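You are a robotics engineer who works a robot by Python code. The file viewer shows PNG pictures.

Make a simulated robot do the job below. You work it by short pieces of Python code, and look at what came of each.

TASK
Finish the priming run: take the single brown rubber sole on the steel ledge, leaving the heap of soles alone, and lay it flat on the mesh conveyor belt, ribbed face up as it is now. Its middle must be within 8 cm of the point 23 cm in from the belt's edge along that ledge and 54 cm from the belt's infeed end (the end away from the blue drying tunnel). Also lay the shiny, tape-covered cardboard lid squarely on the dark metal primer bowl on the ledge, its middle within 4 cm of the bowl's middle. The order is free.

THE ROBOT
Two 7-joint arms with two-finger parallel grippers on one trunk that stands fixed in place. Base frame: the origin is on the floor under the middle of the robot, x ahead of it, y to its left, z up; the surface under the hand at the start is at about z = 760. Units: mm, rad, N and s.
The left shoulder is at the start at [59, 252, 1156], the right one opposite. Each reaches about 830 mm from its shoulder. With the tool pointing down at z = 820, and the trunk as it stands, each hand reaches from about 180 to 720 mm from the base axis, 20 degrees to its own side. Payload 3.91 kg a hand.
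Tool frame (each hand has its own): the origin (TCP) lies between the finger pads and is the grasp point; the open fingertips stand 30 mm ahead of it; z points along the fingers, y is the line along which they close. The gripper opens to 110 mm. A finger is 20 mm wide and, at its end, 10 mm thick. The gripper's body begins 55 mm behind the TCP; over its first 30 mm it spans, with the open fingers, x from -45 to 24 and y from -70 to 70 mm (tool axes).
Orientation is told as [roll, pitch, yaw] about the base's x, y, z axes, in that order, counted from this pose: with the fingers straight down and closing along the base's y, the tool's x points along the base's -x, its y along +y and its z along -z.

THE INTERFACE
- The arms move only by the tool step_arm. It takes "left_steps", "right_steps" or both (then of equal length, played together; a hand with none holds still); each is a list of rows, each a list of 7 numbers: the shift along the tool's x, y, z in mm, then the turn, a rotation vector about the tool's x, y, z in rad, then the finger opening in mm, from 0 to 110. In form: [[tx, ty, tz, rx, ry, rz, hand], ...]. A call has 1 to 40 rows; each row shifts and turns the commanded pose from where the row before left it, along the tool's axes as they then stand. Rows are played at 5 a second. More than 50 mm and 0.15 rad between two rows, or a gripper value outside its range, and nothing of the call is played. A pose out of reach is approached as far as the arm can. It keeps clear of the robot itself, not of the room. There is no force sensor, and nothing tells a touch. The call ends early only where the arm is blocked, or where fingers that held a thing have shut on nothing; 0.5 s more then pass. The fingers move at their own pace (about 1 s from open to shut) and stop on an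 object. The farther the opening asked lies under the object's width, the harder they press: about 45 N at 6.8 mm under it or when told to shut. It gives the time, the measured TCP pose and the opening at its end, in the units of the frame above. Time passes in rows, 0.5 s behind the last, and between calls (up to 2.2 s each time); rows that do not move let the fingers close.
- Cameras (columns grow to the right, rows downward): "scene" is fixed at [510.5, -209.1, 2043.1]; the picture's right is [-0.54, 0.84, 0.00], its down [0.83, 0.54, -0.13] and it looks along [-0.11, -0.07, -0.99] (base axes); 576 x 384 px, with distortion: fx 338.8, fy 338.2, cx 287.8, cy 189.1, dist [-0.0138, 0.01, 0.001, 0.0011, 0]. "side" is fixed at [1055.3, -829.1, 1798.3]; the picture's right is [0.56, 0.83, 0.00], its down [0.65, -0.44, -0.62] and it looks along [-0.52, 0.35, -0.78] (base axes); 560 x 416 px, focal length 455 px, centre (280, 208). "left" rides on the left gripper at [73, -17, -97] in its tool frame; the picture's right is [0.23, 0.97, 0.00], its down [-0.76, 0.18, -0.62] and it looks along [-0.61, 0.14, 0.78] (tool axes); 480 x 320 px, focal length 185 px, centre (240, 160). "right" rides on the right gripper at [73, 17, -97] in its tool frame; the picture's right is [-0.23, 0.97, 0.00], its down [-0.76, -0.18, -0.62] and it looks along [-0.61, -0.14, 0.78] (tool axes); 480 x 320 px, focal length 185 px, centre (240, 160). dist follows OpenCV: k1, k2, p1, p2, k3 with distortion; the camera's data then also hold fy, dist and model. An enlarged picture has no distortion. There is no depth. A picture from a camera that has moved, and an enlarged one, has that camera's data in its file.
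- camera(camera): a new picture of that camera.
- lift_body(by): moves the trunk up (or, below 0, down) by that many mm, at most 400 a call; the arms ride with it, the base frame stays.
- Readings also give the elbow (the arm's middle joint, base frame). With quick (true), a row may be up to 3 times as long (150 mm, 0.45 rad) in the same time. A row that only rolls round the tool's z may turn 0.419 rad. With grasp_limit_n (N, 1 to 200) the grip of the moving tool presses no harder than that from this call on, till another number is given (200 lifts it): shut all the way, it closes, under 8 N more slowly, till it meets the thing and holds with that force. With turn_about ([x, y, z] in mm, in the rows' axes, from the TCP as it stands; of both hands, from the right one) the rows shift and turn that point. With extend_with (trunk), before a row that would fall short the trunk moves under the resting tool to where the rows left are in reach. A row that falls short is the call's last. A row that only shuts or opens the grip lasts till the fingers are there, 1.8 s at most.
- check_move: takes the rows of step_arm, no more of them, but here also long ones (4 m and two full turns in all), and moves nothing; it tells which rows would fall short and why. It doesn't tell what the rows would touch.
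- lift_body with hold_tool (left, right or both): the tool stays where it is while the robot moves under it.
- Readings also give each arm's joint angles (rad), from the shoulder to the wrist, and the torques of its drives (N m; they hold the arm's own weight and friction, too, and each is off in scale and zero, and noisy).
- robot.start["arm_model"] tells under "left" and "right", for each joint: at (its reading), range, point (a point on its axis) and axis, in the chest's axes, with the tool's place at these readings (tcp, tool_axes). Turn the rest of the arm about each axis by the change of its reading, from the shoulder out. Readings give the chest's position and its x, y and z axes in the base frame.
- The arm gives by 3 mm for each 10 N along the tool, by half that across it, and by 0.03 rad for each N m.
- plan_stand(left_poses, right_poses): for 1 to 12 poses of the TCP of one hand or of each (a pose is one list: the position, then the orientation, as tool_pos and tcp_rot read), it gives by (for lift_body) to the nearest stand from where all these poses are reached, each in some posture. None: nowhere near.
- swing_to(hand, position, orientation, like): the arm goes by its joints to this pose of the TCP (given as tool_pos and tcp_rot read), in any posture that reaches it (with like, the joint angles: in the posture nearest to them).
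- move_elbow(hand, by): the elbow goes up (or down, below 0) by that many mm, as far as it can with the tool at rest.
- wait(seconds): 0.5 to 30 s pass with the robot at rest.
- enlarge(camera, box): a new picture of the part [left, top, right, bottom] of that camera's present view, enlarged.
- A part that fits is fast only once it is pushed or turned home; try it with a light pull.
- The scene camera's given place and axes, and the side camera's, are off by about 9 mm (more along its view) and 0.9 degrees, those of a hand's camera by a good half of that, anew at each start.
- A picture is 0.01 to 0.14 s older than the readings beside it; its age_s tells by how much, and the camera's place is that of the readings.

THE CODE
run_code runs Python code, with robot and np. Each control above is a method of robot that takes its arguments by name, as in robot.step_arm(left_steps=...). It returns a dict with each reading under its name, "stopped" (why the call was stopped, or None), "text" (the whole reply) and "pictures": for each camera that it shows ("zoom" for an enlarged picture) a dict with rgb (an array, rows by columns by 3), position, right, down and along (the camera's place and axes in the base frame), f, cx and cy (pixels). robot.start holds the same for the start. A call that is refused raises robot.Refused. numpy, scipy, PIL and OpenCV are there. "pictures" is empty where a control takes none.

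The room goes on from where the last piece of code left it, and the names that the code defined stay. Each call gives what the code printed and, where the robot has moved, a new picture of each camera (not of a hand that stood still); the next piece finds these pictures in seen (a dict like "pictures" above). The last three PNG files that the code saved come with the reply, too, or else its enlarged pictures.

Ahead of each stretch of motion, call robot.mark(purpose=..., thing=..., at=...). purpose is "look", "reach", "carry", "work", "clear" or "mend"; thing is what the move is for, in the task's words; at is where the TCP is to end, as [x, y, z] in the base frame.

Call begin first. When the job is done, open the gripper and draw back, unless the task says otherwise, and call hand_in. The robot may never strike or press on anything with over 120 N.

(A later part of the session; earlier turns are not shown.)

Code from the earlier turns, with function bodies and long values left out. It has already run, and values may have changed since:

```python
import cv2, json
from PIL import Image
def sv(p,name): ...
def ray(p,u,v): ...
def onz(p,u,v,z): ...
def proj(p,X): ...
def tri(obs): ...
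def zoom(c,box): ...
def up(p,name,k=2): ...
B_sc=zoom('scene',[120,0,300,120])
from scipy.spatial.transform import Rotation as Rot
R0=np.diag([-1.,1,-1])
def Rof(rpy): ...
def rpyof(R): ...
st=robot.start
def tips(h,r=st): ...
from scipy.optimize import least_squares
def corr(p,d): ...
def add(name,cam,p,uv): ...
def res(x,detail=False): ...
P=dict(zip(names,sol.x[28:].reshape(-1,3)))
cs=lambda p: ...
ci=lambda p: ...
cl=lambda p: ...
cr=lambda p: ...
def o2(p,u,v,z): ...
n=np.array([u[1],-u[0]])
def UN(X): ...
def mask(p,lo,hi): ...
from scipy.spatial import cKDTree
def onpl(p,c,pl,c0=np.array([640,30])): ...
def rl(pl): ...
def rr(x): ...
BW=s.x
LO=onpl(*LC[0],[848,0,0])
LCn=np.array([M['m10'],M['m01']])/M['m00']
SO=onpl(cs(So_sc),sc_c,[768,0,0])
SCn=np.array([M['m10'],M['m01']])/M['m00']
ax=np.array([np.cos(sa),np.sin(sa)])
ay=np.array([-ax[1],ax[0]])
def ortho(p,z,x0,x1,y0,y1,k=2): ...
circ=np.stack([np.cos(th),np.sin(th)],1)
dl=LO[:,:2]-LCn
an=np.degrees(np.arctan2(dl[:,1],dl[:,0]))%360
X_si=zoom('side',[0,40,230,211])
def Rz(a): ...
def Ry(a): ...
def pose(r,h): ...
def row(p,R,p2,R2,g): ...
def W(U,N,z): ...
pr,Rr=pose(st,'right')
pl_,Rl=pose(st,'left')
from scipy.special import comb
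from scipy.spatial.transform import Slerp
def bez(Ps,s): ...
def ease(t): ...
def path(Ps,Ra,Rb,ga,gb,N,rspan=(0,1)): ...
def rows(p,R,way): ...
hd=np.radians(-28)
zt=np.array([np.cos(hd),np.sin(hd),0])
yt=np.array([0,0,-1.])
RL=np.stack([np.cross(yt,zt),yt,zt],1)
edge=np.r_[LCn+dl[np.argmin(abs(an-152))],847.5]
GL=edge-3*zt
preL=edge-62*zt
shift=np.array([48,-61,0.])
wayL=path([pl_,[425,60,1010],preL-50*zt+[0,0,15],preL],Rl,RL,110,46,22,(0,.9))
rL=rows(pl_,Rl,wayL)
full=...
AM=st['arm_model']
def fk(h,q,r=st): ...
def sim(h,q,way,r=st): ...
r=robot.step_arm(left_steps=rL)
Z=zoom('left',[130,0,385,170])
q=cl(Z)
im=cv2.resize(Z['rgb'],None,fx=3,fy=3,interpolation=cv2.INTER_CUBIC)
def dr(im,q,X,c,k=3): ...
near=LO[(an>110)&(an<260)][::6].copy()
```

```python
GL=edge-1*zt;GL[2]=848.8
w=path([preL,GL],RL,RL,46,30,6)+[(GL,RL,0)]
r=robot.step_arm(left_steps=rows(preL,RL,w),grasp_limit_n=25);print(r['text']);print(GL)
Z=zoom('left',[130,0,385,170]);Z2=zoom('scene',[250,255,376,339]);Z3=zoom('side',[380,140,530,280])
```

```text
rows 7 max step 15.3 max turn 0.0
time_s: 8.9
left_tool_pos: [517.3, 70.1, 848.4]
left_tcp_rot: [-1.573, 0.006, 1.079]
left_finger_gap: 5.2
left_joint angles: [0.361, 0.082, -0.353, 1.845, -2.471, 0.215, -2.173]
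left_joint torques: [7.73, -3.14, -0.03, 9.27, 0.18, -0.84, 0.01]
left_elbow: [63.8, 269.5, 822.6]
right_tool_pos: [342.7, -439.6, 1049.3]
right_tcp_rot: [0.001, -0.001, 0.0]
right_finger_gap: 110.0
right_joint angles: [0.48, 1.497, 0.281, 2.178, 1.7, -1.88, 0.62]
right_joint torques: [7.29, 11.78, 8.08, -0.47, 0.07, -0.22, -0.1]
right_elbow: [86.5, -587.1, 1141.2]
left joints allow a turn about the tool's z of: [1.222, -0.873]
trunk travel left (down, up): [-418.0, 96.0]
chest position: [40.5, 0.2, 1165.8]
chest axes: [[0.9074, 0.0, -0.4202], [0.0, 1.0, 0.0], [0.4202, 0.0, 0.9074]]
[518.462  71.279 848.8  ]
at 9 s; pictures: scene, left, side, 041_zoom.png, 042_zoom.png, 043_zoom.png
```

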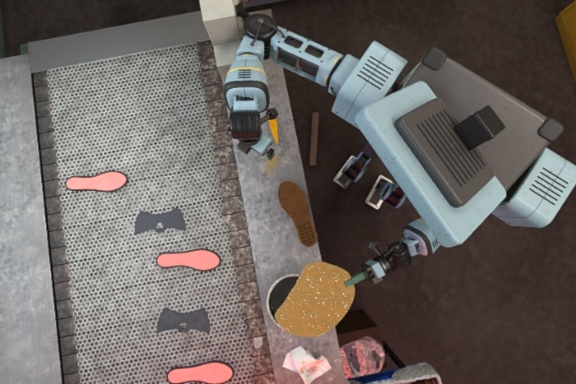

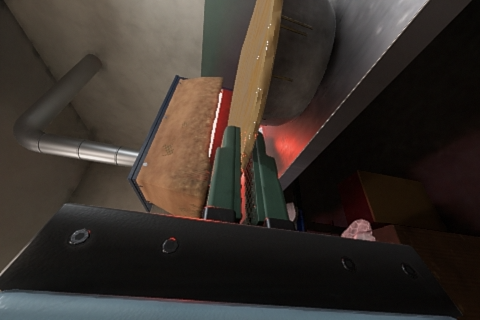

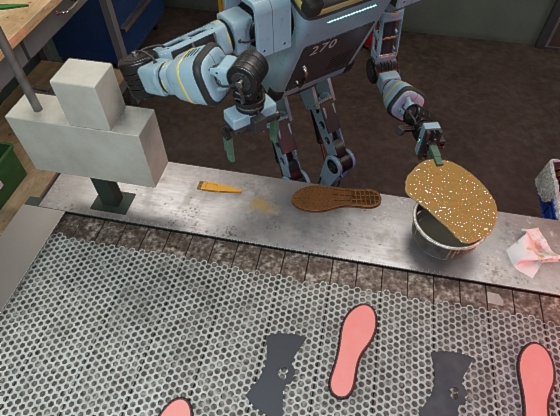

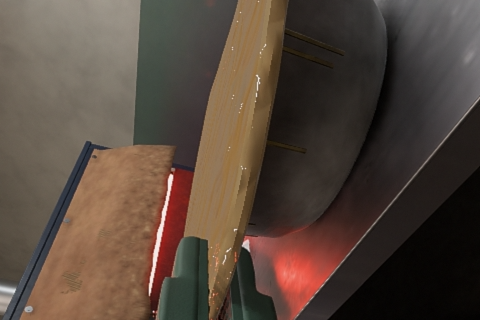

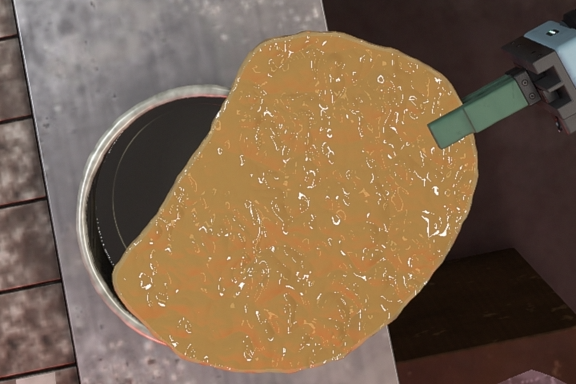

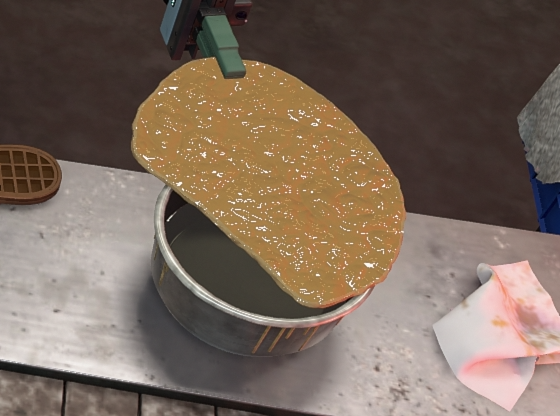

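```python
shift=np.array([49,-61,0.]);PL=GL+shift
midL=GL+0.08*shift+[0,0,22]
w1=path([GL,GL+[0,0,18],midL],RL,RL,0,0,4)
w2=path([midL,PL+[0,0,24],PL+[0,0,14],PL],RL,RL,0,0,10)
print(robot.check_move(left_steps=rows(GL,RL,w1+w2))['text'])
robot.mark(purpose='carry',thing='tape-covered cardboard lid',at=[float(a) for a in PL])
r=robot.step_arm(left_steps=rows(GL,RL,w1));print(r['text'])
def lidpose():
    a=zoom('scene',[235,250,385,350]);b=zoom('side',[380,140,530,280])
    C=[(cs(a),mask(a,(9,100,90),(30,255,255))),(ci(b),mask(b,(9,100,80),(30,255,255)))]
    def f(pl):
        Q=[onpl(p,c,[pl[0],pl[1]-1,pl[2]-1],BW[:2]) for p,c in C];return cKDTree(Q[0]).query(Q[1])[0]
    s=least_squares(f,[855,1,1],x_scale=[10,.1,.1],diff_step=1e-3,loss='soft_l1');pl=s.x-[0,1,1]
    Q=onpl(*C[0],pl,BW[:2]);M=cv2.moments(Q[:,:2].astype(np.float32))
    print('plane',pl,'centroid',np.array([M['m10'],M['m01']])/M['m00'],cv2.minAreaRect(Q[:,:2].astype(np.float32)))
lidpose()
```

```text
rows 14 max step 17.3 max turn 0.0
every row is in reach
rows 4 max step 9.6 max turn 0.0
time_s: 10.0
left_tool_pos: [522.6, 65.8, 869.4]
left_tcp_rot: [-1.571, 0.005, 1.078]
left_finger_gap: 5.2
left_joint angles: [0.367, 0.019, -0.314, 1.894, -2.522, 0.309, -2.164]
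left_joint torques: [8.51, -3.63, -0.05, 9.55, 0.22, -1.0, 0.06]
left_elbow: [63.4, 250.8, 820.4]
right_tool_pos: [342.8, -439.7, 1049.3]
right_tcp_rot: [0.001, -0.001, 0.0]
right_finger_gap: 110.0
right_joint angles: [0.48, 1.499, 0.281, 2.178, 1.7, -1.88, 0.62]
right_joint torques: [7.18, 11.48, 8.17, -0.44, 0.07, -0.25, -0.12]
right_elbow: [86.5, -587.1, 1141.2]
left joints allow a turn about the tool's z of: [1.222, -0.524]
trunk travel left (down, up): [-418.0, 96.0]
chest position: [40.5, 0.2, 1165.8]
chest axes: [[0.9074, 0.0, -0.4203], [0.0, 1.0, 0.0], [0.4203, 0.0, 0.9074]]
plane [869.1    -0.002   0.012] centroid [647.777  -0.219] ((648.6795654296875, 6.084228515625), (281.48828125, 203.1085662841797), 1.2502986192703247)
at 10 s; pictures: scene, left, side, 047_zoom.png, 048_zoom.png
```

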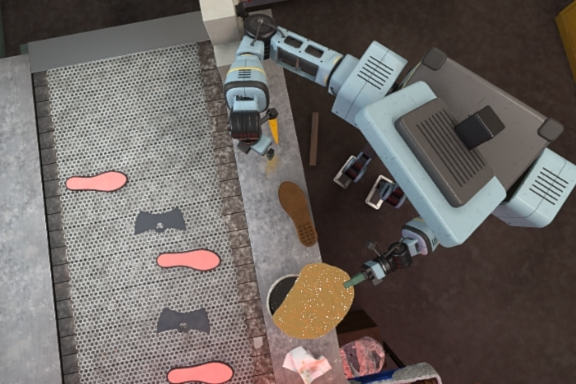

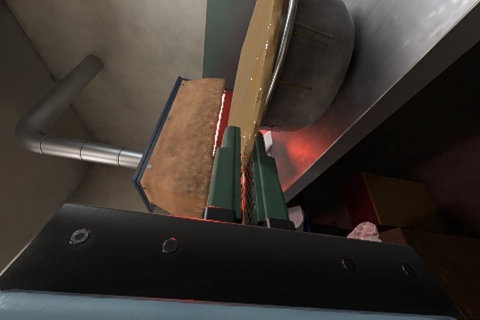

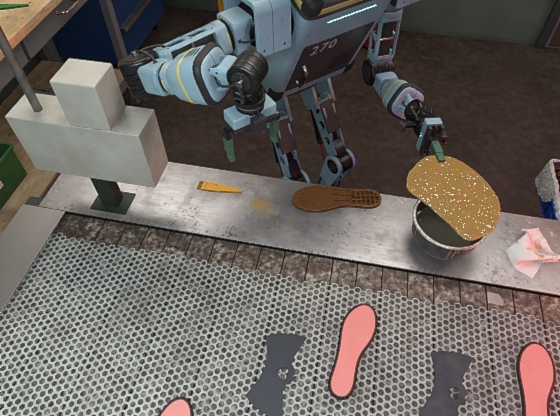

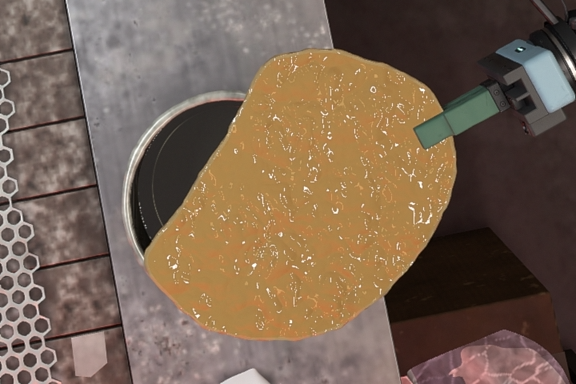

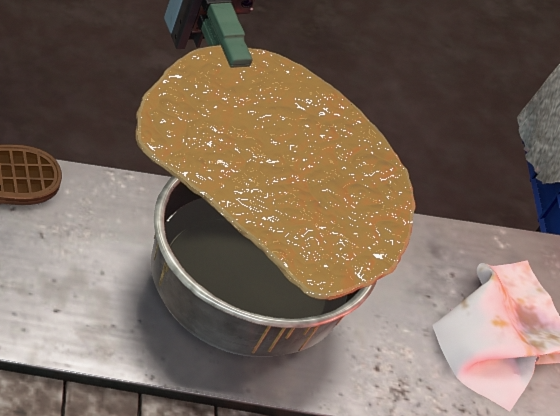

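```python
rw=rows(midL,RL,w2)
c=robot.check_move(left_steps=rw)['text'];print(c)
if c.startswith('every'):
    r=robot.step_arm(left_steps=rw);print(r['text']);print(PL)
    lidpose()
```

```text
rows 10 max step 17.3 max turn 0.0
every row is in reach
time_s: 12.4
left_tool_pos: [567.5, 10.3, 847.9]
left_tcp_rot: [-1.573, 0.005, 1.08]
left_finger_gap: 5.2
left_joint angles: [0.51, -0.103, -0.356, 1.623, -2.484, 0.209, -2.283]
left_joint torques: [11.06, -5.45, -1.23, 8.99, 0.26, -0.93, 0.07]
left_elbow: [112.0, 208.4, 827.4]
right_tool_pos: [342.7, -439.5, 1049.3]
right_tcp_rot: [0.001, -0.001, 0.0]
right_finger_gap: 110.0
right_joint angles: [0.48, 1.499, 0.281, 2.178, 1.702, -1.88, 0.62]
right_joint torques: [7.51, 12.12, 8.09, -0.43, 0.07, -0.17, -0.1]
right_elbow: [86.5, -587.1, 1141.2]
left joints allow a turn about the tool's z of: [1.047, -0.349]
trunk travel left (down, up): [-418.0, 96.0]
chest position: [40.5, 0.2, 1165.6]
chest axes: [[0.9073, 0.0, -0.4206], [0.0, 1.0, 0.0], [0.4206, 0.0, 0.9073]]
[567.462  10.279 848.8  ]
plane [848.653  -0.003   0.011] centroid [693.2   -56.247] ((694.537841796875, -50.00703430175781), (280.8892517089844, 202.13865661621094), 1.4763460159301758)
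at 12 s; pictures: scene, left, side, 052_zoom.png, 053_zoom.png
```

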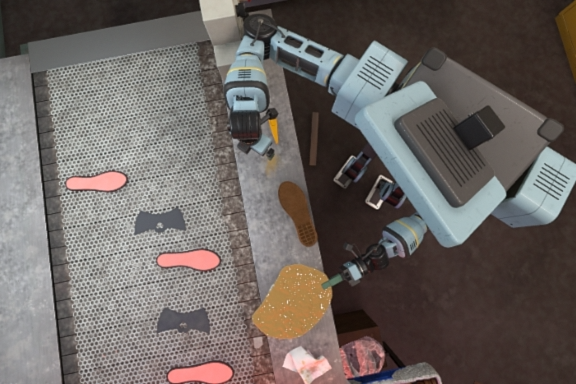

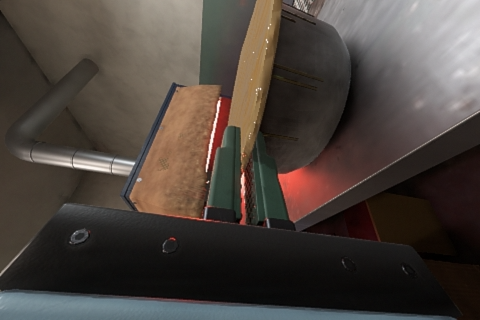

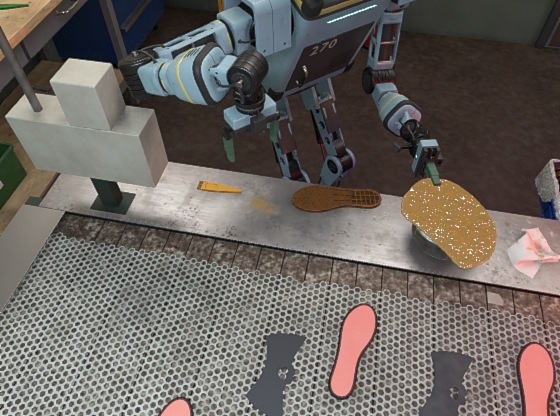

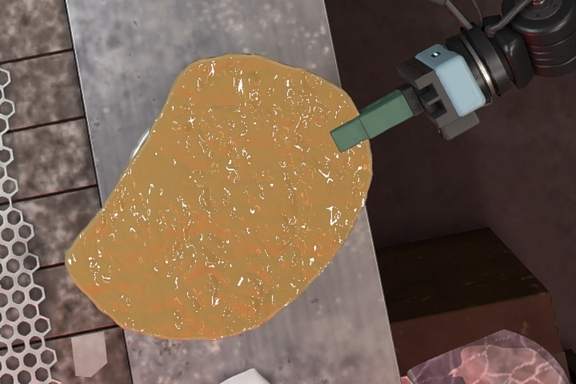

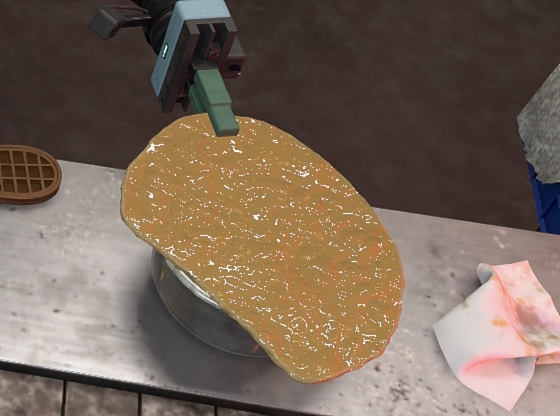

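```python
outL=PL-140*zt+[0,20,10]
w=[(PL,RL,40)]+path([PL,PL-90*zt,outL],RL,RL,40,60,8)
rw=rows(PL,RL,w);c=robot.check_move(left_steps=rw)['text'];print(c)
if c.startswith('every'):
    robot.mark(purpose='clear',thing='tape-covered cardboard lid',at=[float(a) for a in outL])
    r=robot.step_arm(left_steps=rw);print(r['text'])
    lidpose()
```

```text
rows 9 max step 29.9 max turn 0.0
every row is in reach
time_s: 15.0
left_tool_pos: [444.6, 94.8, 858.4]
left_tcp_rot: [-1.568, 0.003, 1.079]
left_finger_gap: 60.4
left_joint angles: [0.131, 0.134, -0.314, 2.082, -2.426, 0.236, -2.238]
left_joint torques: [3.64, -1.19, -0.03, 8.68, 0.29, -0.9, 0.03]
left_elbow: [-12.5, 286.5, 831.8]
right_tool_pos: [342.7, -439.6, 1049.3]
right_tcp_rot: [0.001, -0.001, 0.0]
right_finger_gap: 110.0
right_joint angles: [0.48, 1.499, 0.281, 2.178, 1.7, -1.88, 0.62]
right_joint torques: [7.31, 12.2, 8.24, -0.41, 0.06, -0.2, -0.11]
right_elbow: [86.5, -587.1, 1141.2]
left joints allow a turn about the tool's z of: [1.222, -0.873]
trunk travel left (down, up): [-418.0, 96.0]
chest position: [40.5, 0.2, 1165.6]
chest axes: [[0.9073, 0.0, -0.4205], [0.0, 1.0, 0.0], [0.4205, 0.0, 0.9073]]
plane [848.12    0.003   0.015] centroid [691.433 -55.279] ((694.5057373046875, -49.96235656738281), (280.79583740234375, 202.2593231201172), 1.490365743637085)
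at 15 s; pictures: scene, left, side, 057_zoom.png, 058_zoom.png
```

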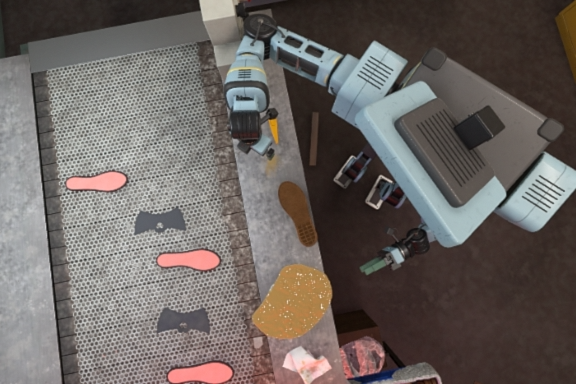

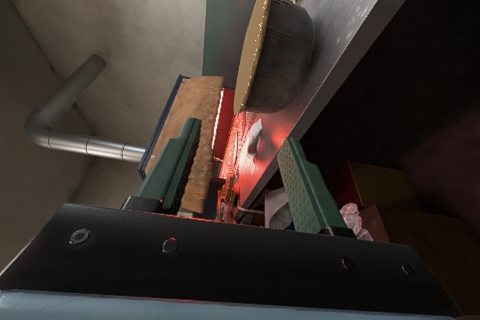

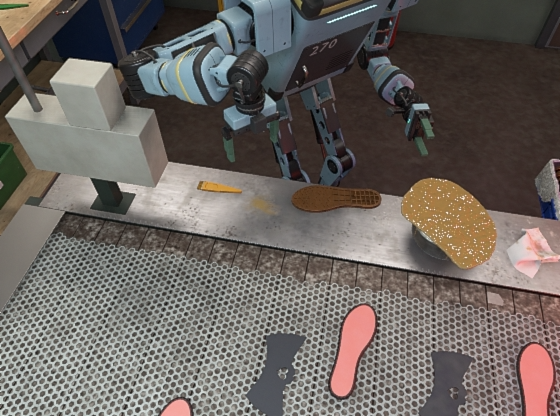

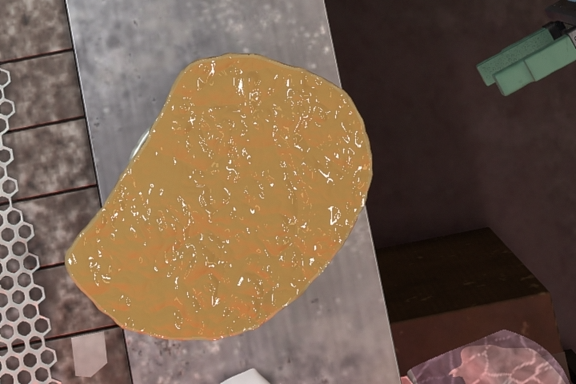

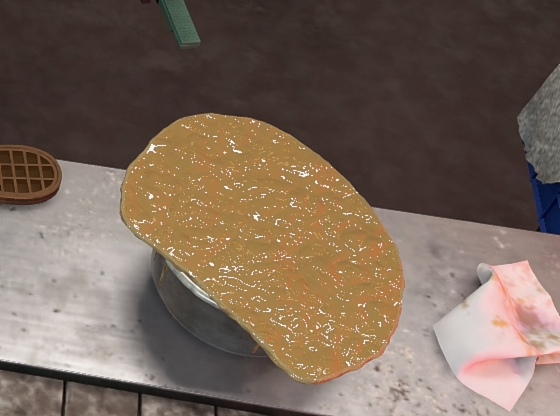

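```python
boxes=[((0,-126,900),(384,-25,1082)),((200,-113,1080),(318,-23,1210))]
def bd(X):
    x=np.r_[UN(X)[0],X[2]];return min(np.linalg.norm(np.maximum(0,np.maximum(np.array(a)-x,x-np.array(b)))) for a,b in boxes)
tilt=28;yawS=57.3
RG=Rz(yawS)@Ry(-tilt)@R0
low=30*np.cos(np.radians(tilt))+10*np.sin(np.radians(tilt))
tT=18
GR=np.r_[SCn+ax*tT+ay*3,761+low];preR=GR+[0,0,45]-25*np.r_[ax,0]
RP=Rz(-45)@Ry(-tilt)@R0
PR=W(573,252+tT-5,751+low+1)
print(GR,PR)
wa=path([pr,[385,-300,1030],preR+[-8,-14,70],preR],Rr,RG,110,94,18,(0,.9))
wb=path([preR,GR],RG,RG,94,94,6)
upR=GR+[0,0,60]
wc=path([GR,upR],RG,RG,0,0,5)
wd=path([upR,W(860,60,880),W(690,250,865),PR+[0,0,45]],RG,RP,0,0,24)
we=path([PR+[0,0,45],PR],RP,RP,0,0,6)
allw=wa+wb+wc+wd+we
for i,(q,e,w_) in enumerate(sim('right',r['right_joint angles'],allw,r)):
    if i%2==0: print(i,q.round(2),np.r_[UN(e)[0],e[2]].round(),'elbow',round(bd(e)),'forearm',round(min(bd(e+(w_-e)*s) for s in np.linspace(0,1,10))))
print(robot.check_move(right_steps=rows(pr,Rr,allw[1::2]+[allw[-1]]))['text'])
rows(pr,Rr,allw);
```

```text
[ 426.996 -203.759  792.183] [ 554.175 -739.126  783.183]
0 [ 0.48  1.51  0.27  2.18  1.7  -1.86  0.62] [ 352. -174. 1145.] elbow 70 forearm 70
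2 [ 0.44  1.65  0.22  2.22  1.76 -1.66  0.59] [ 353. -175. 1189.] elbow 71 forearm 71
4 [ 0.25  1.81  0.28  2.28  1.79 -1.38  0.55] [ 370. -171. 1236.] elbow 83 forearm 83
6 [ 0.03  1.93  0.37  2.33  1.74 -1.11  0.5 ] [ 402. -159. 1263.] elbow 110 forearm 110
8 [-0.2   2.04  0.43  2.35  1.59 -0.85  0.46] [ 443. -141. 1270.] elbow 141 forearm 141
10 [-0.41  2.12  0.47  2.33  1.39 -0.64  0.45] [ 482. -123. 1260.] elbow 171 forearm 171
12 [-0.59  2.17  0.51  2.27  1.2  -0.5   0.45] [ 508. -111. 1238.] elbow 193 forearm 193
14 [-0.71  2.19  0.54  2.22  1.08 -0.43  0.46] [ 523. -105. 1219.] elbow 195 forearm 195
16 [-0.77  2.2   0.57  2.2   1.02 -0.42  0.48] [ 529. -102. 1208.] elbow 192 forearm 192
18 [-0.8   2.21  0.58  2.19  1.   -0.42  0.49] [ 532. -101. 1204.] elbow 192 forearm 192
20 [-0.89  2.24  0.64  2.14  0.93 -0.42  0.55] [ 547.  -98. 1187.] elbow 194 forearm 194
22 [-0.98  2.28  0.69  2.09  0.88 -0.42  0.6 ] [ 561.  -96. 1170.] elbow 198 forearm 198
24 [-0.97  2.28  0.69  2.09  0.89 -0.42  0.59] [ 562.  -96. 1172.] elbow 200 forearm 200
26 [-0.85  2.28  0.64  2.15  1.   -0.43  0.55] [ 556.  -99. 1200.] elbow 209 forearm 209
28 [-0.76  2.27  0.61  2.18  1.08 -0.43  0.51] [ 552. -102. 1217.] elbow 216 forearm 216
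30 [-0.74  2.27  0.59  2.16  1.12 -0.42  0.49] [ 549. -102. 1221.] elbow 215 forearm 215
32 [-0.7   2.26  0.54  2.08  1.24 -0.38  0.41] [ 541. -105. 1229.] elbow 215 forearm 215
34 [-0.65  2.23  0.49  1.96  1.44 -0.36  0.29] [ 531. -107. 1234.] elbow 212 forearm 212
36 [-0.65  2.18  0.49  1.8   1.63 -0.38  0.16] [ 515. -107. 1227.] elbow 196 forearm 196
38 [-0.7   2.13  0.53  1.61  1.78 -0.43  0.1 ] [ 503. -107. 1215.] elbow 178 forearm 178
40 [-0.76  2.11  0.56  1.4   1.89 -0.46  0.09] [ 500. -105. 1202.] elbow 167 forearm 167
42 [-0.85  2.12  0.59  1.19  1.99 -0.49  0.11] [ 504. -103. 1186.] elbow 159 forearm 159
44 [-0.95  2.14  0.62  0.99  2.08 -0.52  0.16] [ 512. -101. 1170.] elbow 155 forearm 155
46 [-1.04  2.16  0.63  0.83  2.15 -0.55  0.22] [ 519.  -99. 1153.] elbow 153 forearm 153
48 [-1.11  2.18  0.63  0.71  2.2  -0.57  0.29] [ 525.  -99. 1139.] elbow 152 forearm 152
50 [-1.15  2.19  0.63  0.65  2.22 -0.58  0.35] [ 527.  -99. 1131.] elbow 151 forearm 151
52 [-1.15  2.19  0.61  0.63  2.24 -0.58  0.37] [ 529.  -99. 1130.] elbow 152 forearm 152
54 [-1.15  2.22  0.57  0.59  2.35 -0.56  0.32] [ 537.  -98. 1129.] elbow 160 forearm 160
56 [-1.15  2.28  0.44  0.52  2.61 -0.53  0.2 ] [ 552.  -98. 1127.] elbow 174 forearm 174
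58 [-1.15  2.32  0.31  0.48  2.84 -0.51  0.11] [ 562.  -97. 1125.] elbow 184 forearm 184
rows 30 max step 82.1 max turn 0.233
right hand would fall short: row 28, 29, 30 (row 28: joint 1 at its end (1 is at the shoulder); short by 6.0 mm and 0.0 rad; another posture of the arm reaches the last pose; with extend_with the robot looks for a place from which the rows are in reach)
rows 59 max step 41.1 max turn 0.117
at 15 s; pictures: scene, side
```

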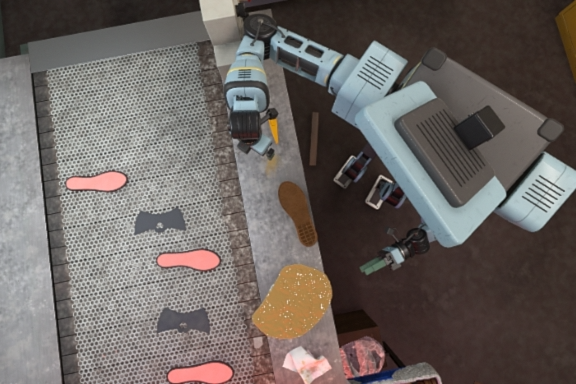

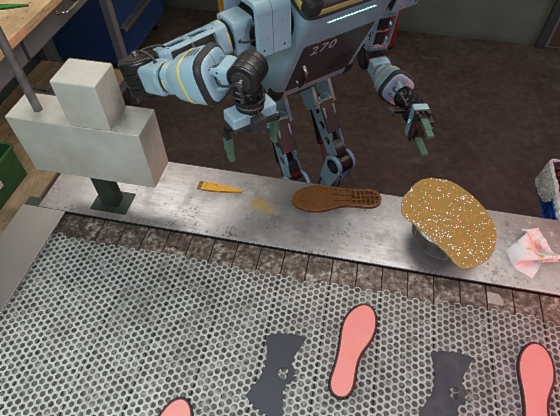

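```python
def plan(tilt,rs,ctrl,show=True,Uc=(860,690)):
    global RG,low,GR,preR,RP,PR,wa,wb,wc,wd,we,upR
    RG=Rz(yawS)@Ry(-tilt)@R0
    low=30*np.cos(np.radians(tilt))+10*np.sin(np.radians(tilt))
    GR=np.r_[SCn+ax*tT+ay*3,761+low];preR=GR+[0,0,45]-15*np.r_[ax,0]
    RP=Rz(-45)@Ry(-tilt)@R0
    PR=W(573,252+tT-5,751+low+1)
    wa=path([pr,ctrl,preR+[0,0,80],preR],Rr,RG,110,94,20,rs)
    wb=path([preR,GR],RG,RG,94,94,6);upR=GR+[0,0,60]
    wc=path([GR,upR],RG,RG,0,0,5)
    wd=path([upR,W(Uc[0],60,880),W(Uc[1],250,865),PR+[0,0,45]],RG,RP,0,0,24)
    we=path([PR+[0,0,45],PR],RP,RP,0,0,6)
    allw=wa+wb+wc+wd+we
    for i,(q,e,w_) in enumerate(sim('right',r['right_joint angles'],allw,r)):
        if i%3==0 and show: print(i,q.round(2),np.r_[UN(e)[0],e[2]].round(),'elbow',round(bd(e)),'forearm',round(min(bd(e+(w_-e)*s) for s in np.linspace(0,1,10))))
    print(robot.check_move(right_steps=rows(pr,Rr,wa+(wb+wc+wd+we)[2::3]+[allw[-1]]))['text'])
plan(28,(.22,1),[420,-290,1040])
plan(28,(.12,1),[420,-290,1040])
```

```text
0 [ 0.48  1.52  0.26  2.18  1.71 -1.85  0.62] [ 352. -174. 1150.] elbow 69 forearm 69
3 [ 0.25  1.85  0.29  2.19  1.85 -1.49  0.68] [ 375. -172. 1251.] elbow 92 forearm 92
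6 [-0.05  2.09  0.45  2.21  1.89 -1.2   0.76] [ 442. -156. 1302.] elbow 161 forearm 161
9 [-0.29  2.24  0.54  2.25  1.73 -0.92  0.78] [ 504. -136. 1304.] elbow 210 forearm 210
12 [-0.5   2.3   0.55  2.26  1.4  -0.66  0.76] [ 542. -118. 1276.] elbow 233 forearm 233
15 [-0.67  2.29  0.55  2.23  1.1  -0.49  0.67] [ 551. -106. 1237.] elbow 228 forearm 228
18 [-0.75  2.27  0.54  2.19  0.98 -0.39  0.59] [ 550. -102. 1218.] elbow 215 forearm 215
21 [-0.81  2.28  0.57  2.16  0.93 -0.39  0.6 ] [ 555. -100. 1206.] elbow 211 forearm 211
24 [-0.95  2.31  0.64  2.09  0.84 -0.39  0.66] [ 569.  -96. 1177.] elbow 208 forearm 208
27 [-0.88  2.31  0.62  2.12  0.9  -0.39  0.64] [ 568.  -98. 1193.] elbow 215 forearm 215
30 [-0.72  2.32  0.55  2.18  1.03 -0.38  0.58] [ 563. -104. 1230.] elbow 232 forearm 232
33 [-0.67  2.32  0.49  2.13  1.13 -0.34  0.54] [ 559. -106. 1240.] elbow 236 forearm 236
36 [-0.58  2.34  0.34  1.96  1.46 -0.23  0.34] [ 557. -112. 1261.] elbow 245 forearm 245
39 [-0.62  2.22  0.4   1.71  1.81 -0.33  0.08] [ 523. -109. 1237.] elbow 206 forearm 206
42 [-0.72  2.15  0.47  1.4   1.98 -0.42  0.05] [ 509. -105. 1212.] elbow 180 forearm 180
45 [-0.86  2.15  0.52  1.09  2.12 -0.47  0.1 ] [ 514. -101. 1185.] elbow 166 forearm 166
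48 [-1.01  2.18  0.55  0.83  2.24 -0.52  0.19] [ 525.  -98. 1157.] elbow 159 forearm 159
51 [-1.11  2.2   0.55  0.67  2.3  -0.56  0.29] [ 531.  -98. 1137.] elbow 157 forearm 157
54 [-1.14  2.21  0.54  0.63  2.32 -0.57  0.34] [ 532.  -99. 1131.] elbow 156 forearm 156
57 [-1.15  2.25  0.49  0.55  2.5  -0.54  0.25] [ 546.  -98. 1127.] elbow 168 forearm 168
60 [-1.15  2.32  0.3   0.48  2.85 -0.51  0.11] [ 563.  -97. 1125.] elbow 184 forearm 184
rows 34 max step 119.5 max turn 0.348
right hand would fall short: row 33, 34 (row 33: joint 1, 5 at its end (1 is at the shoulder); short by 12.0 mm and 0.0 rad; another posture of the arm reaches the last pose; with extend_with the robot looks for a place from which the rows are in reach)
0 [ 0.48  1.52  0.26  2.18  1.71 -1.85  0.62] [ 352. -174. 1150.] elbow 69 forearm 69
3 [ 0.26  1.84  0.29  2.2   1.84 -1.49  0.66] [ 373. -172. 1247.] elbow 89 forearm 89
6 [-0.03  2.05  0.44  2.23  1.86 -1.18  0.68] [ 431. -156. 1293.] elbow 147 forearm 147
9 [-0.28  2.19  0.53  2.27  1.69 -0.89  0.68] [ 491. -136. 1297.] elbow 195 forearm 195
12 [-0.5   2.27  0.55  2.27  1.38 -0.64  0.68] [ 532. -117. 1270.] elbow 223 forearm 223
15 [-0.68  2.27  0.55  2.22  1.1  -0.48  0.63] [ 546. -105. 1234.] elbow 222 forearm 222
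18 [-0.76  2.26  0.55  2.18  0.99 -0.4   0.56] [ 547. -101. 1215.] elbow 210 forearm 210
21 [-0.82  2.27  0.58  2.16  0.94 -0.4   0.58] [ 552.  -99. 1204.] elbow 208 forearm 208
24 [-0.96  2.3   0.66  2.09  0.85 -0.4   0.64] [ 567.  -96. 1175.] elbow 205 forearm 205
27 [-0.89  2.3   0.63  2.12  0.91 -0.4   0.62] [ 565.  -98. 1191.] elbow 212 forearm 212
30 [-0.73  2.31  0.56  2.18  1.05 -0.4   0.56] [ 560. -103. 1227.] elbow 228 forearm 228
33 [-0.69  2.3   0.51  2.13  1.14 -0.36  0.51] [ 555. -105. 1236.] elbow 230 forearm 230
36 [-0.6   2.31  0.39  1.96  1.45 -0.27  0.32] [ 548. -110. 1252.] elbow 234 forearm 234
39 [-0.63  2.2   0.43  1.71  1.78 -0.35  0.09] [ 518. -108. 1233.] elbow 201 forearm 201
42 [-0.73  2.14  0.49  1.4   1.95 -0.43  0.06] [ 506. -105. 1209.] elbow 176 forearm 176
45 [-0.87  2.15  0.54  1.09  2.1  -0.48  0.11] [ 512. -101. 1183.] elbow 163 forearm 163
48 [-1.02  2.17  0.57  0.83  2.21 -0.53  0.2 ] [ 523.  -99. 1156.] elbow 157 forearm 157
51 [-1.11  2.19  0.57  0.67  2.28 -0.56  0.3 ] [ 529.  -98. 1137.] elbow 155 forearm 155
54 [-1.14  2.2   0.56  0.63  2.29 -0.57  0.35] [ 531.  -99. 1130.] elbow 155 forearm 155
57 [-1.15  2.25  0.49  0.55  2.49 -0.54  0.26] [ 546.  -98. 1127.] elbow 168 forearm 168
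60 [-1.15  2.32  0.3   0.48  2.85 -0.51  0.11] [ 563.  -97. 1125.] elbow 184 forearm 184
rows 34 max step 119.5 max turn 0.348
right hand would fall short: row 33, 34 (row 33: joint 1, 5 at its end (1 is at the shoulder); short by 12.0 mm and 0.0 rad; another posture of the arm reaches the last pose; with extend_with the robot looks for a place from which the rows are in reach)
at 15 s; pictures: scene, side
```

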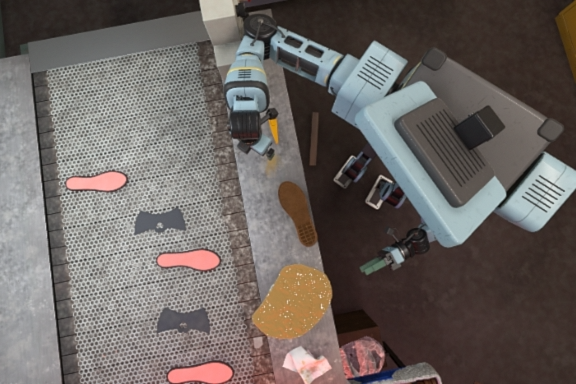

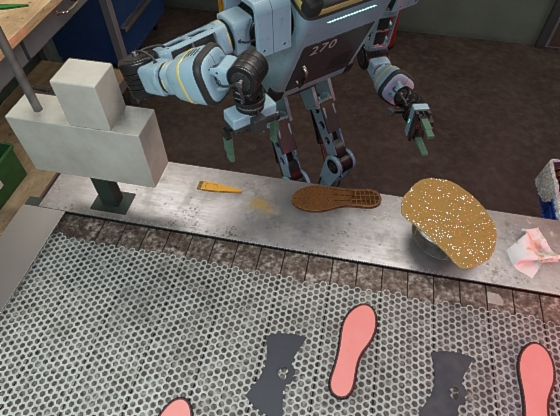

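```python
cap,e_=tri([(cs(B_sc),897/2,137/2),(ci(X_si),657/2,62/2)]);_,_,J,A=fk('right',st['right_joint angles'])
print(cap,e_,(cap-J[3])@A[3],np.linalg.norm(np.cross(cap-J[3],A[3])),'dia',np.linalg.norm(o2(cs(B_sc),789,165,cap[2]-18)-o2(cs(B_sc),1003,175,cap[2]-18)))
def cyl(q,rad=43,hl=55):
    _,_,J,A=fk('right',q,r);a=A[3];b=np.cross(a,[1,0,0]);b/=np.linalg.norm(b);c=np.cross(a,b)
    return min(bd(J[3]+a*h+rad*(b*np.cos(t)+c*np.sin(t))) for h in np.linspace(-hl,hl,7) for t in np.linspace(0,6.28,24))
def plan(tilt,rs,ctrl,U=575,N=250,yawP=-45,show=True):
    global RG,low,GR,preR,RP,PR,wa,wb,wc,wd,we,upR
    RG=Rz(yawS)@Ry(-tilt)@R0
    low=30*np.cos(np.radians(tilt))+10*np.sin(np.radians(tilt))
    GR=np.r_[SCn+ax*tT+ay*3,761+low];preR=GR+[0,0,45]-15*np.r_[ax,0]
    RP=Rz(yawP)@Ry(-tilt)@R0
    PR=W(U,N+tT-4,751+low+1)
    wa=path([pr,ctrl,preR+[0,0,80],preR],Rr,RG,110,94,20,rs)
    wb=path([preR,GR],RG,RG,94,94,6);upR=GR+[0,0,60]
    wc=path([GR,upR],RG,RG,0,0,5)
    wd=path([upR,W(860,60,880),W(690,240,865),PR+[0,0,45]],RG,RP,0,0,24)
    we=path([PR+[0,0,45],PR],RP,RP,0,0,6)
    allw=wa+wb+wc+wd+we
    if show:
        sm=sim('right',r['right_joint angles'],allw,r);print(round(cyl(r['right_joint angles'])),[round(cyl(q)) for q,e,w_ in sm[:10]],sm[-1][0])
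    print(tilt,U,N,robot.check_move(right_steps=rows(pr,Rr,wa+(wb+wc+wd+we)[2::3]+[allw[-1],(PR-[0,0,6],RP,0)]))['text'])
tT=14
plan(30,(.12,1),[420,-290,1040])
plan(32,(.12,1),[420,-290,1040])
plan(34,(.12,1),[420,-290,1040])
plan(32,(.12,1),[370,-290,1060])
```

```text
[  76.886 -589.788 1198.106] [1.7, 1.7] 56.60112185860137 7.277028039513212 dia 93.93492764484526
9 [15, 22, 22, 26, 38, 57, 75, 92, 106, 119] [-1.152  2.28   0.377  0.599  2.606 -0.425  0.258]
rows 35 max step 117.1 max turn 0.348
30 575 250 right hand would fall short: row 34, 35 (row 34: joint 1, 5 at its end (1 is at the shoulder); short by 9.0 mm and 0.0 rad; another posture of the arm reaches the last pose; with extend_with the robot looks for a place from which the rows are in reach)
9 [15, 22, 22, 26, 38, 56, 73, 89, 104, 116] [-1.152  2.266  0.386  0.649  2.498 -0.365  0.346]
rows 35 max step 117.1 max turn 0.348
32 575 250 right hand would fall short: row 34, 35 (row 34: joint 1 at its end (1 is at the shoulder); short by 7.0 mm and 0.0 rad; another posture of the arm reaches the last pose; with extend_with the robot looks for a place from which the rows are in reach)
9 [15, 22, 22, 26, 37, 55, 72, 87, 101, 112] [-1.152  2.522 -0.408  0.696  0.925  0.335  2.655]
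rows 35 max step 117.1 max turn 0.348
34 575 250 right hand would fall short: row 34, 35 (row 34: joint 1 at its end (1 is at the shoulder); short by 4.0 mm and 0.0 rad; another posture of the arm reaches the last pose; with extend_with the robot looks for a place from which the rows are in reach)
9 [13, 24, 21, 23, 27, 39, 56, 72, 87, 102] [-1.152  2.266  0.386  0.649  2.498 -0.365  0.346]
rows 35 max step 117.1 max turn 0.348
32 575 250 right hand would fall short: row 34, 35 (row 34: joint 1 at its end (1 is at the shoulder); short by 7.0 mm and 0.0 rad; another posture of the arm reaches the last pose; with extend_with the robot looks for a place from which the rows are in reach)
at 15 s; pictures: scene, side
```

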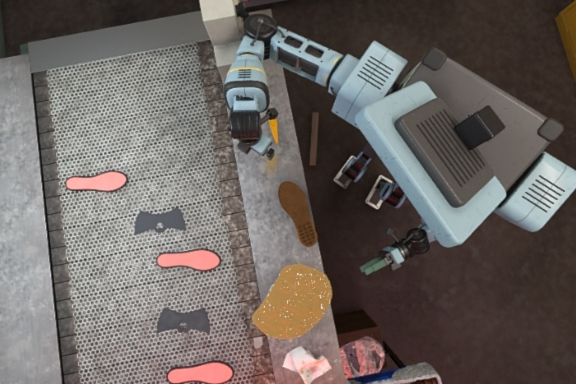

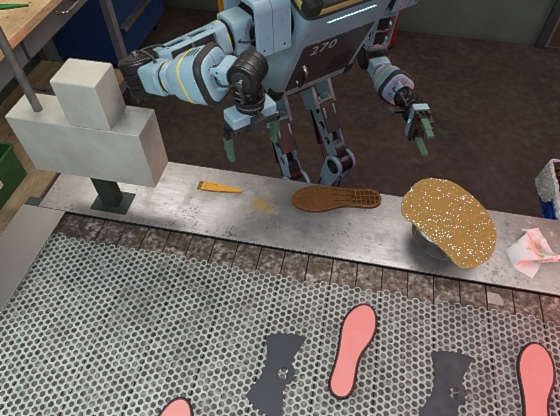

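```python
tT=12
plan(28,(.12,1),[420,-290,1040],show=False)
print(robot.check_move(right_steps=rows(pr,Rr,wa+[(GR,RG,94)]+path([upR,W(860,60,880),W(690,240,880),PR+[0,0,80]],RG,RP,0,0,12)))['text'])
robot.mark(purpose='reach',thing='brown rubber sole',at=[float(a) for a in GR])
r=robot.step_arm(right_steps=rows(pr,Rr,wa));print(r['text']);print(preR,rpyof(RG),UN(r['right_elbow']))
Z=zoom('right',[0,0,480,320]);q=cr(Z)
im=cv2.resize(Z['rgb'],None,fx=3,fy=3,interpolation=cv2.INTER_CUBIC)
dr(im,q,SO[::8],(0,255,0));dr(im,q,np.array([P[k] for k in P if k[0] in 'AB']),(255,0,255))
for k,v in tips('right',r).items(): cv2.circle(im,tuple(map(int,proj(q,v)[0]*3)),4,(255,255,0),1)
Image.fromarray(im).save('a.png')
```

```text
rows 35 max step 116.8 max turn 0.348
28 575 250 right hand would fall short: row 34, 35 (row 34: joint 1, 5 at its end (1 is at the shoulder); short by 12.0 mm and 0.0 rad; another posture of the arm reaches the last pose; with extend_with the robot looks for a place from which the rows are in reach)
rows 33 max step 79.4 max turn 0.231
every row is in reach
rows 20 max step 27.2 max turn 0.098
time_s: 19.4
left_tool_pos: [444.6, 94.7, 858.5]
left_tcp_rot: [-1.57, 0.003, 1.079]
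left_finger_gap: 60.4
left_joint angles: [0.131, 0.134, -0.314, 2.082, -2.426, 0.234, -2.238]
left_joint torques: [3.62, -1.27, -0.43, 8.89, 0.18, -0.79, 0.01]
left_elbow: [-13.1, 288.5, 833.0]
right_tool_pos: [414.6, -222.3, 836.4]
right_tcp_rot: [0.0, -0.489, 0.997]
right_finger_gap: 92.9
right_joint angles: [-0.754, 2.246, 0.534, 2.194, 0.974, -0.391, 0.56]
right_joint torques: [13.7, 1.47, 6.62, 0.58, 0.05, 0.28, -0.12]
right_elbow: [273.1, -501.3, 1216.0]
right joints allow a turn about the tool's z of: [2.793, -4.712]
trunk travel left (down, up): [-418.0, 96.0]
chest position: [40.4, 0.1, 1165.6]
chest axes: [[0.9073, 0.0, -0.4205], [0.0, 1.0, 0.0001], [0.4205, -0.0001, 0.9073]]
[ 415.662 -221.438  837.183] [-0.    -0.489  1.   ] [[ 541.813 -101.867]]
at 19 s; pictures: scene, right, side, a.png
```

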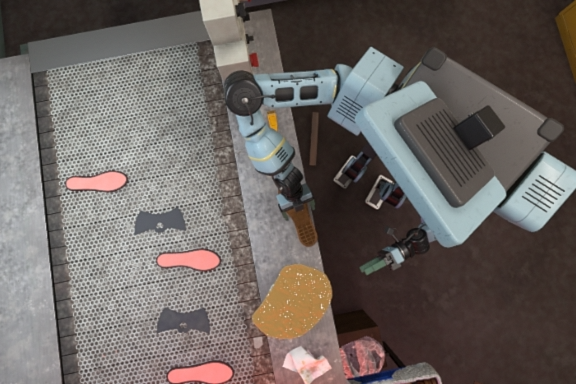

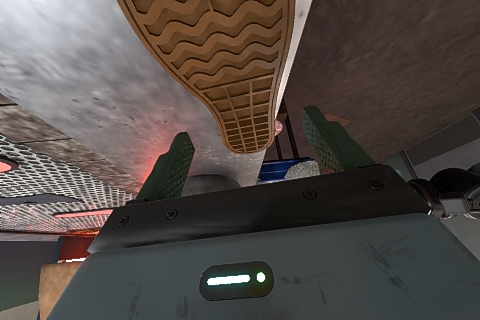

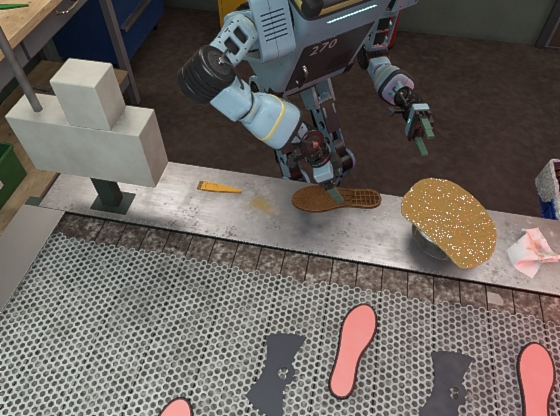

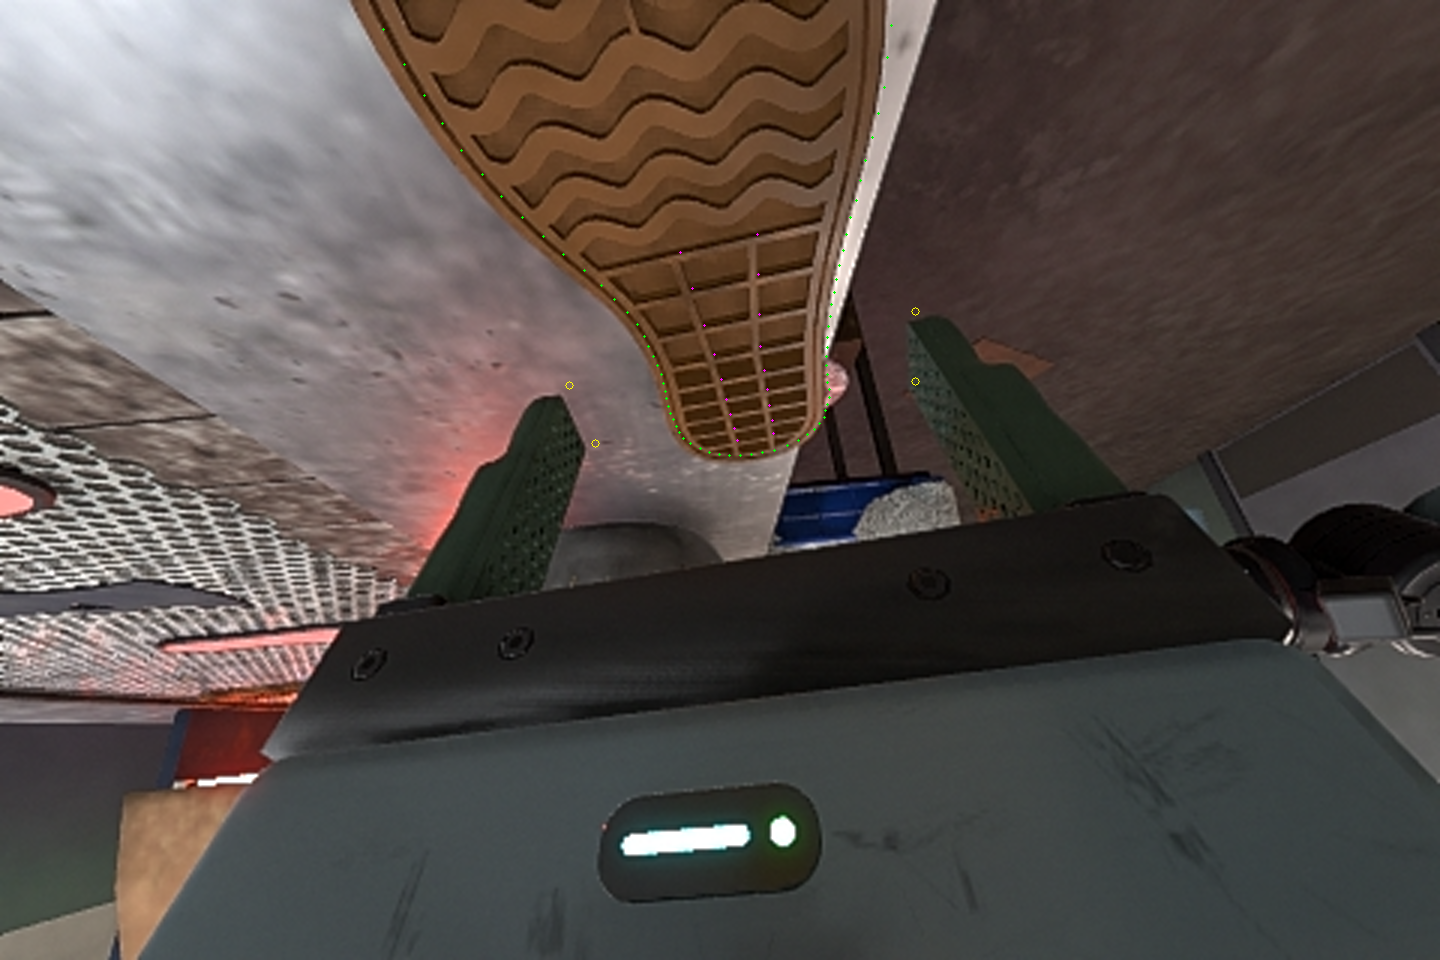

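```python
GR[2]=761.6+low
w=path([preR,GR],RG,RG,93,93,6)+[(GR,RG,93),(GR,RG,0)]
r=robot.step_arm(right_steps=rows(preR,RG,w),grasp_limit_n=40);print(r['text']);print(GR)
Z=zoom('right',[90,0,390,200]);Z3=zoom('side',[270,150,400,250])
```

```text
rows 8 max step 11.7 max turn 0.0
time_s: 21.8
left_tool_pos: [444.6, 94.7, 858.5]
left_tcp_rot: [-1.57, 0.003, 1.079]
left_finger_gap: 60.4
left_joint angles: [0.131, 0.134, -0.314, 2.082, -2.426, 0.234, -2.238]
left_joint torques: [3.8, -1.66, -0.21, 9.15, 0.19, -0.84, 0.01]
left_elbow: [-13.1, 288.5, 833.0]
right_tool_pos: [423.3, -209.3, 791.8]
right_tcp_rot: [-0.001, -0.487, 1.002]
right_finger_gap: 72.8
right_joint angles: [-0.956, 2.295, 0.639, 2.087, 0.838, -0.389, 0.644]
right_joint torques: [14.65, -0.11, 7.28, 1.38, -0.02, 0.25, -0.08]
right_elbow: [294.4, -489.7, 1170.0]
right joints allow a turn about the tool's z of: [2.618, -4.538]
trunk travel left (down, up): [-418.0, 96.0]
chest position: [40.5, 0.1, 1165.6]
chest axes: [[0.9073, 0.0, -0.4206], [0.0, 1.0, 0.0001], [0.4206, 0.0, 0.9073]]
[ 423.758 -208.81   792.783]
at 22 s; pictures: scene, right, side, 076_zoom.png, 077_zoom.png
```

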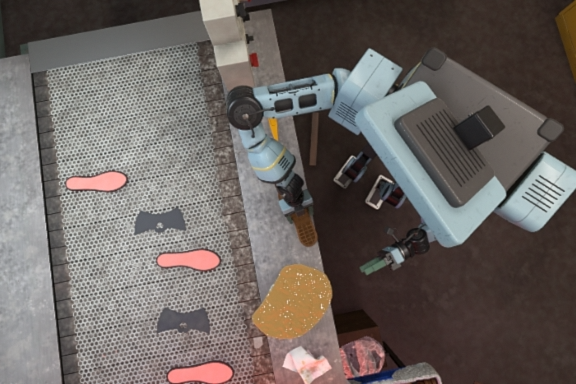

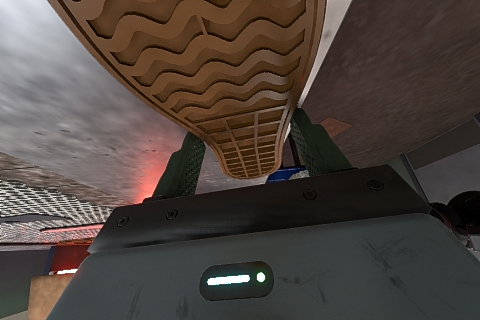

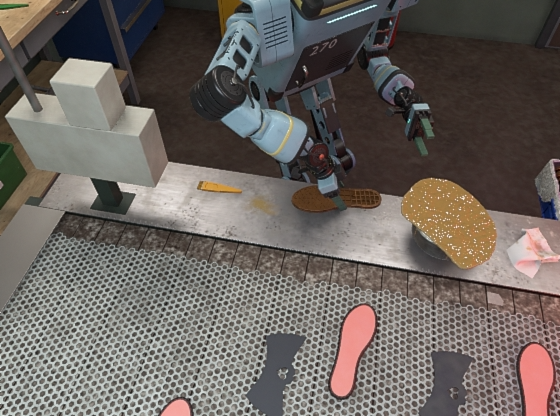

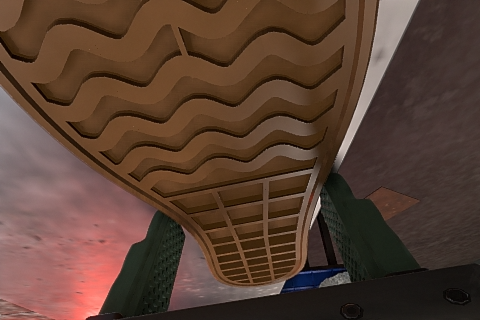

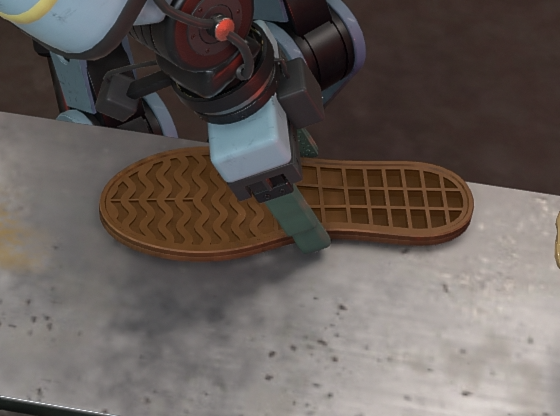

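```python
Zg=Z;rg=r
robot.mark(purpose='carry',thing='brown rubber sole',at=[float(a) for a in PR])
upR=GR+[0,0,50]+np.r_[n*15,0]
r=robot.step_arm(right_steps=rows(GR,RG,path([GR,GR+[0,0,35],upR],RG,RG,0,0,6)));print(r['text'])
Z=zoom('right',[90,0,390,200]);Z3=zoom('side',[270,140,400,240])
```

```text
rows 6 max step 14.0 max turn 0.0
time_s: 23.5
left_tool_pos: [444.8, 94.2, 856.6]
left_tcp_rot: [-1.568, 0.003, 1.079]
left_finger_gap: 60.4
left_joint angles: [0.129, 0.131, -0.311, 2.082, -2.414, 0.236, -2.253]
left_joint torques: [4.04, -1.88, -0.05, 9.27, 0.09, -0.7, -0.04]
left_elbow: [-14.3, 287.3, 829.7]
right_tool_pos: [434.6, -221.4, 841.7]
right_tcp_rot: [-0.001, -0.487, 1.002]
right_finger_gap: 72.7
right_joint angles: [-0.716, 2.311, 0.503, 2.136, 1.093, -0.332, 0.487]
right_joint torques: [14.59, 0.89, 7.43, 0.7, 0.01, 0.26, -0.08]
right_elbow: [286.3, -488.2, 1231.8]
right joints allow a turn about the tool's z of: [2.793, -4.538]
trunk travel left (down, up): [-418.0, 96.0]
chest position: [40.7, 0.1, 1165.4]
chest axes: [[0.9071, 0.0, -0.421], [0.0, 1.0, 0.0001], [0.421, -0.0001, 0.9071]]
at 23 s; pictures: scene, right, side, 080_zoom.png, 081_zoom.png
```

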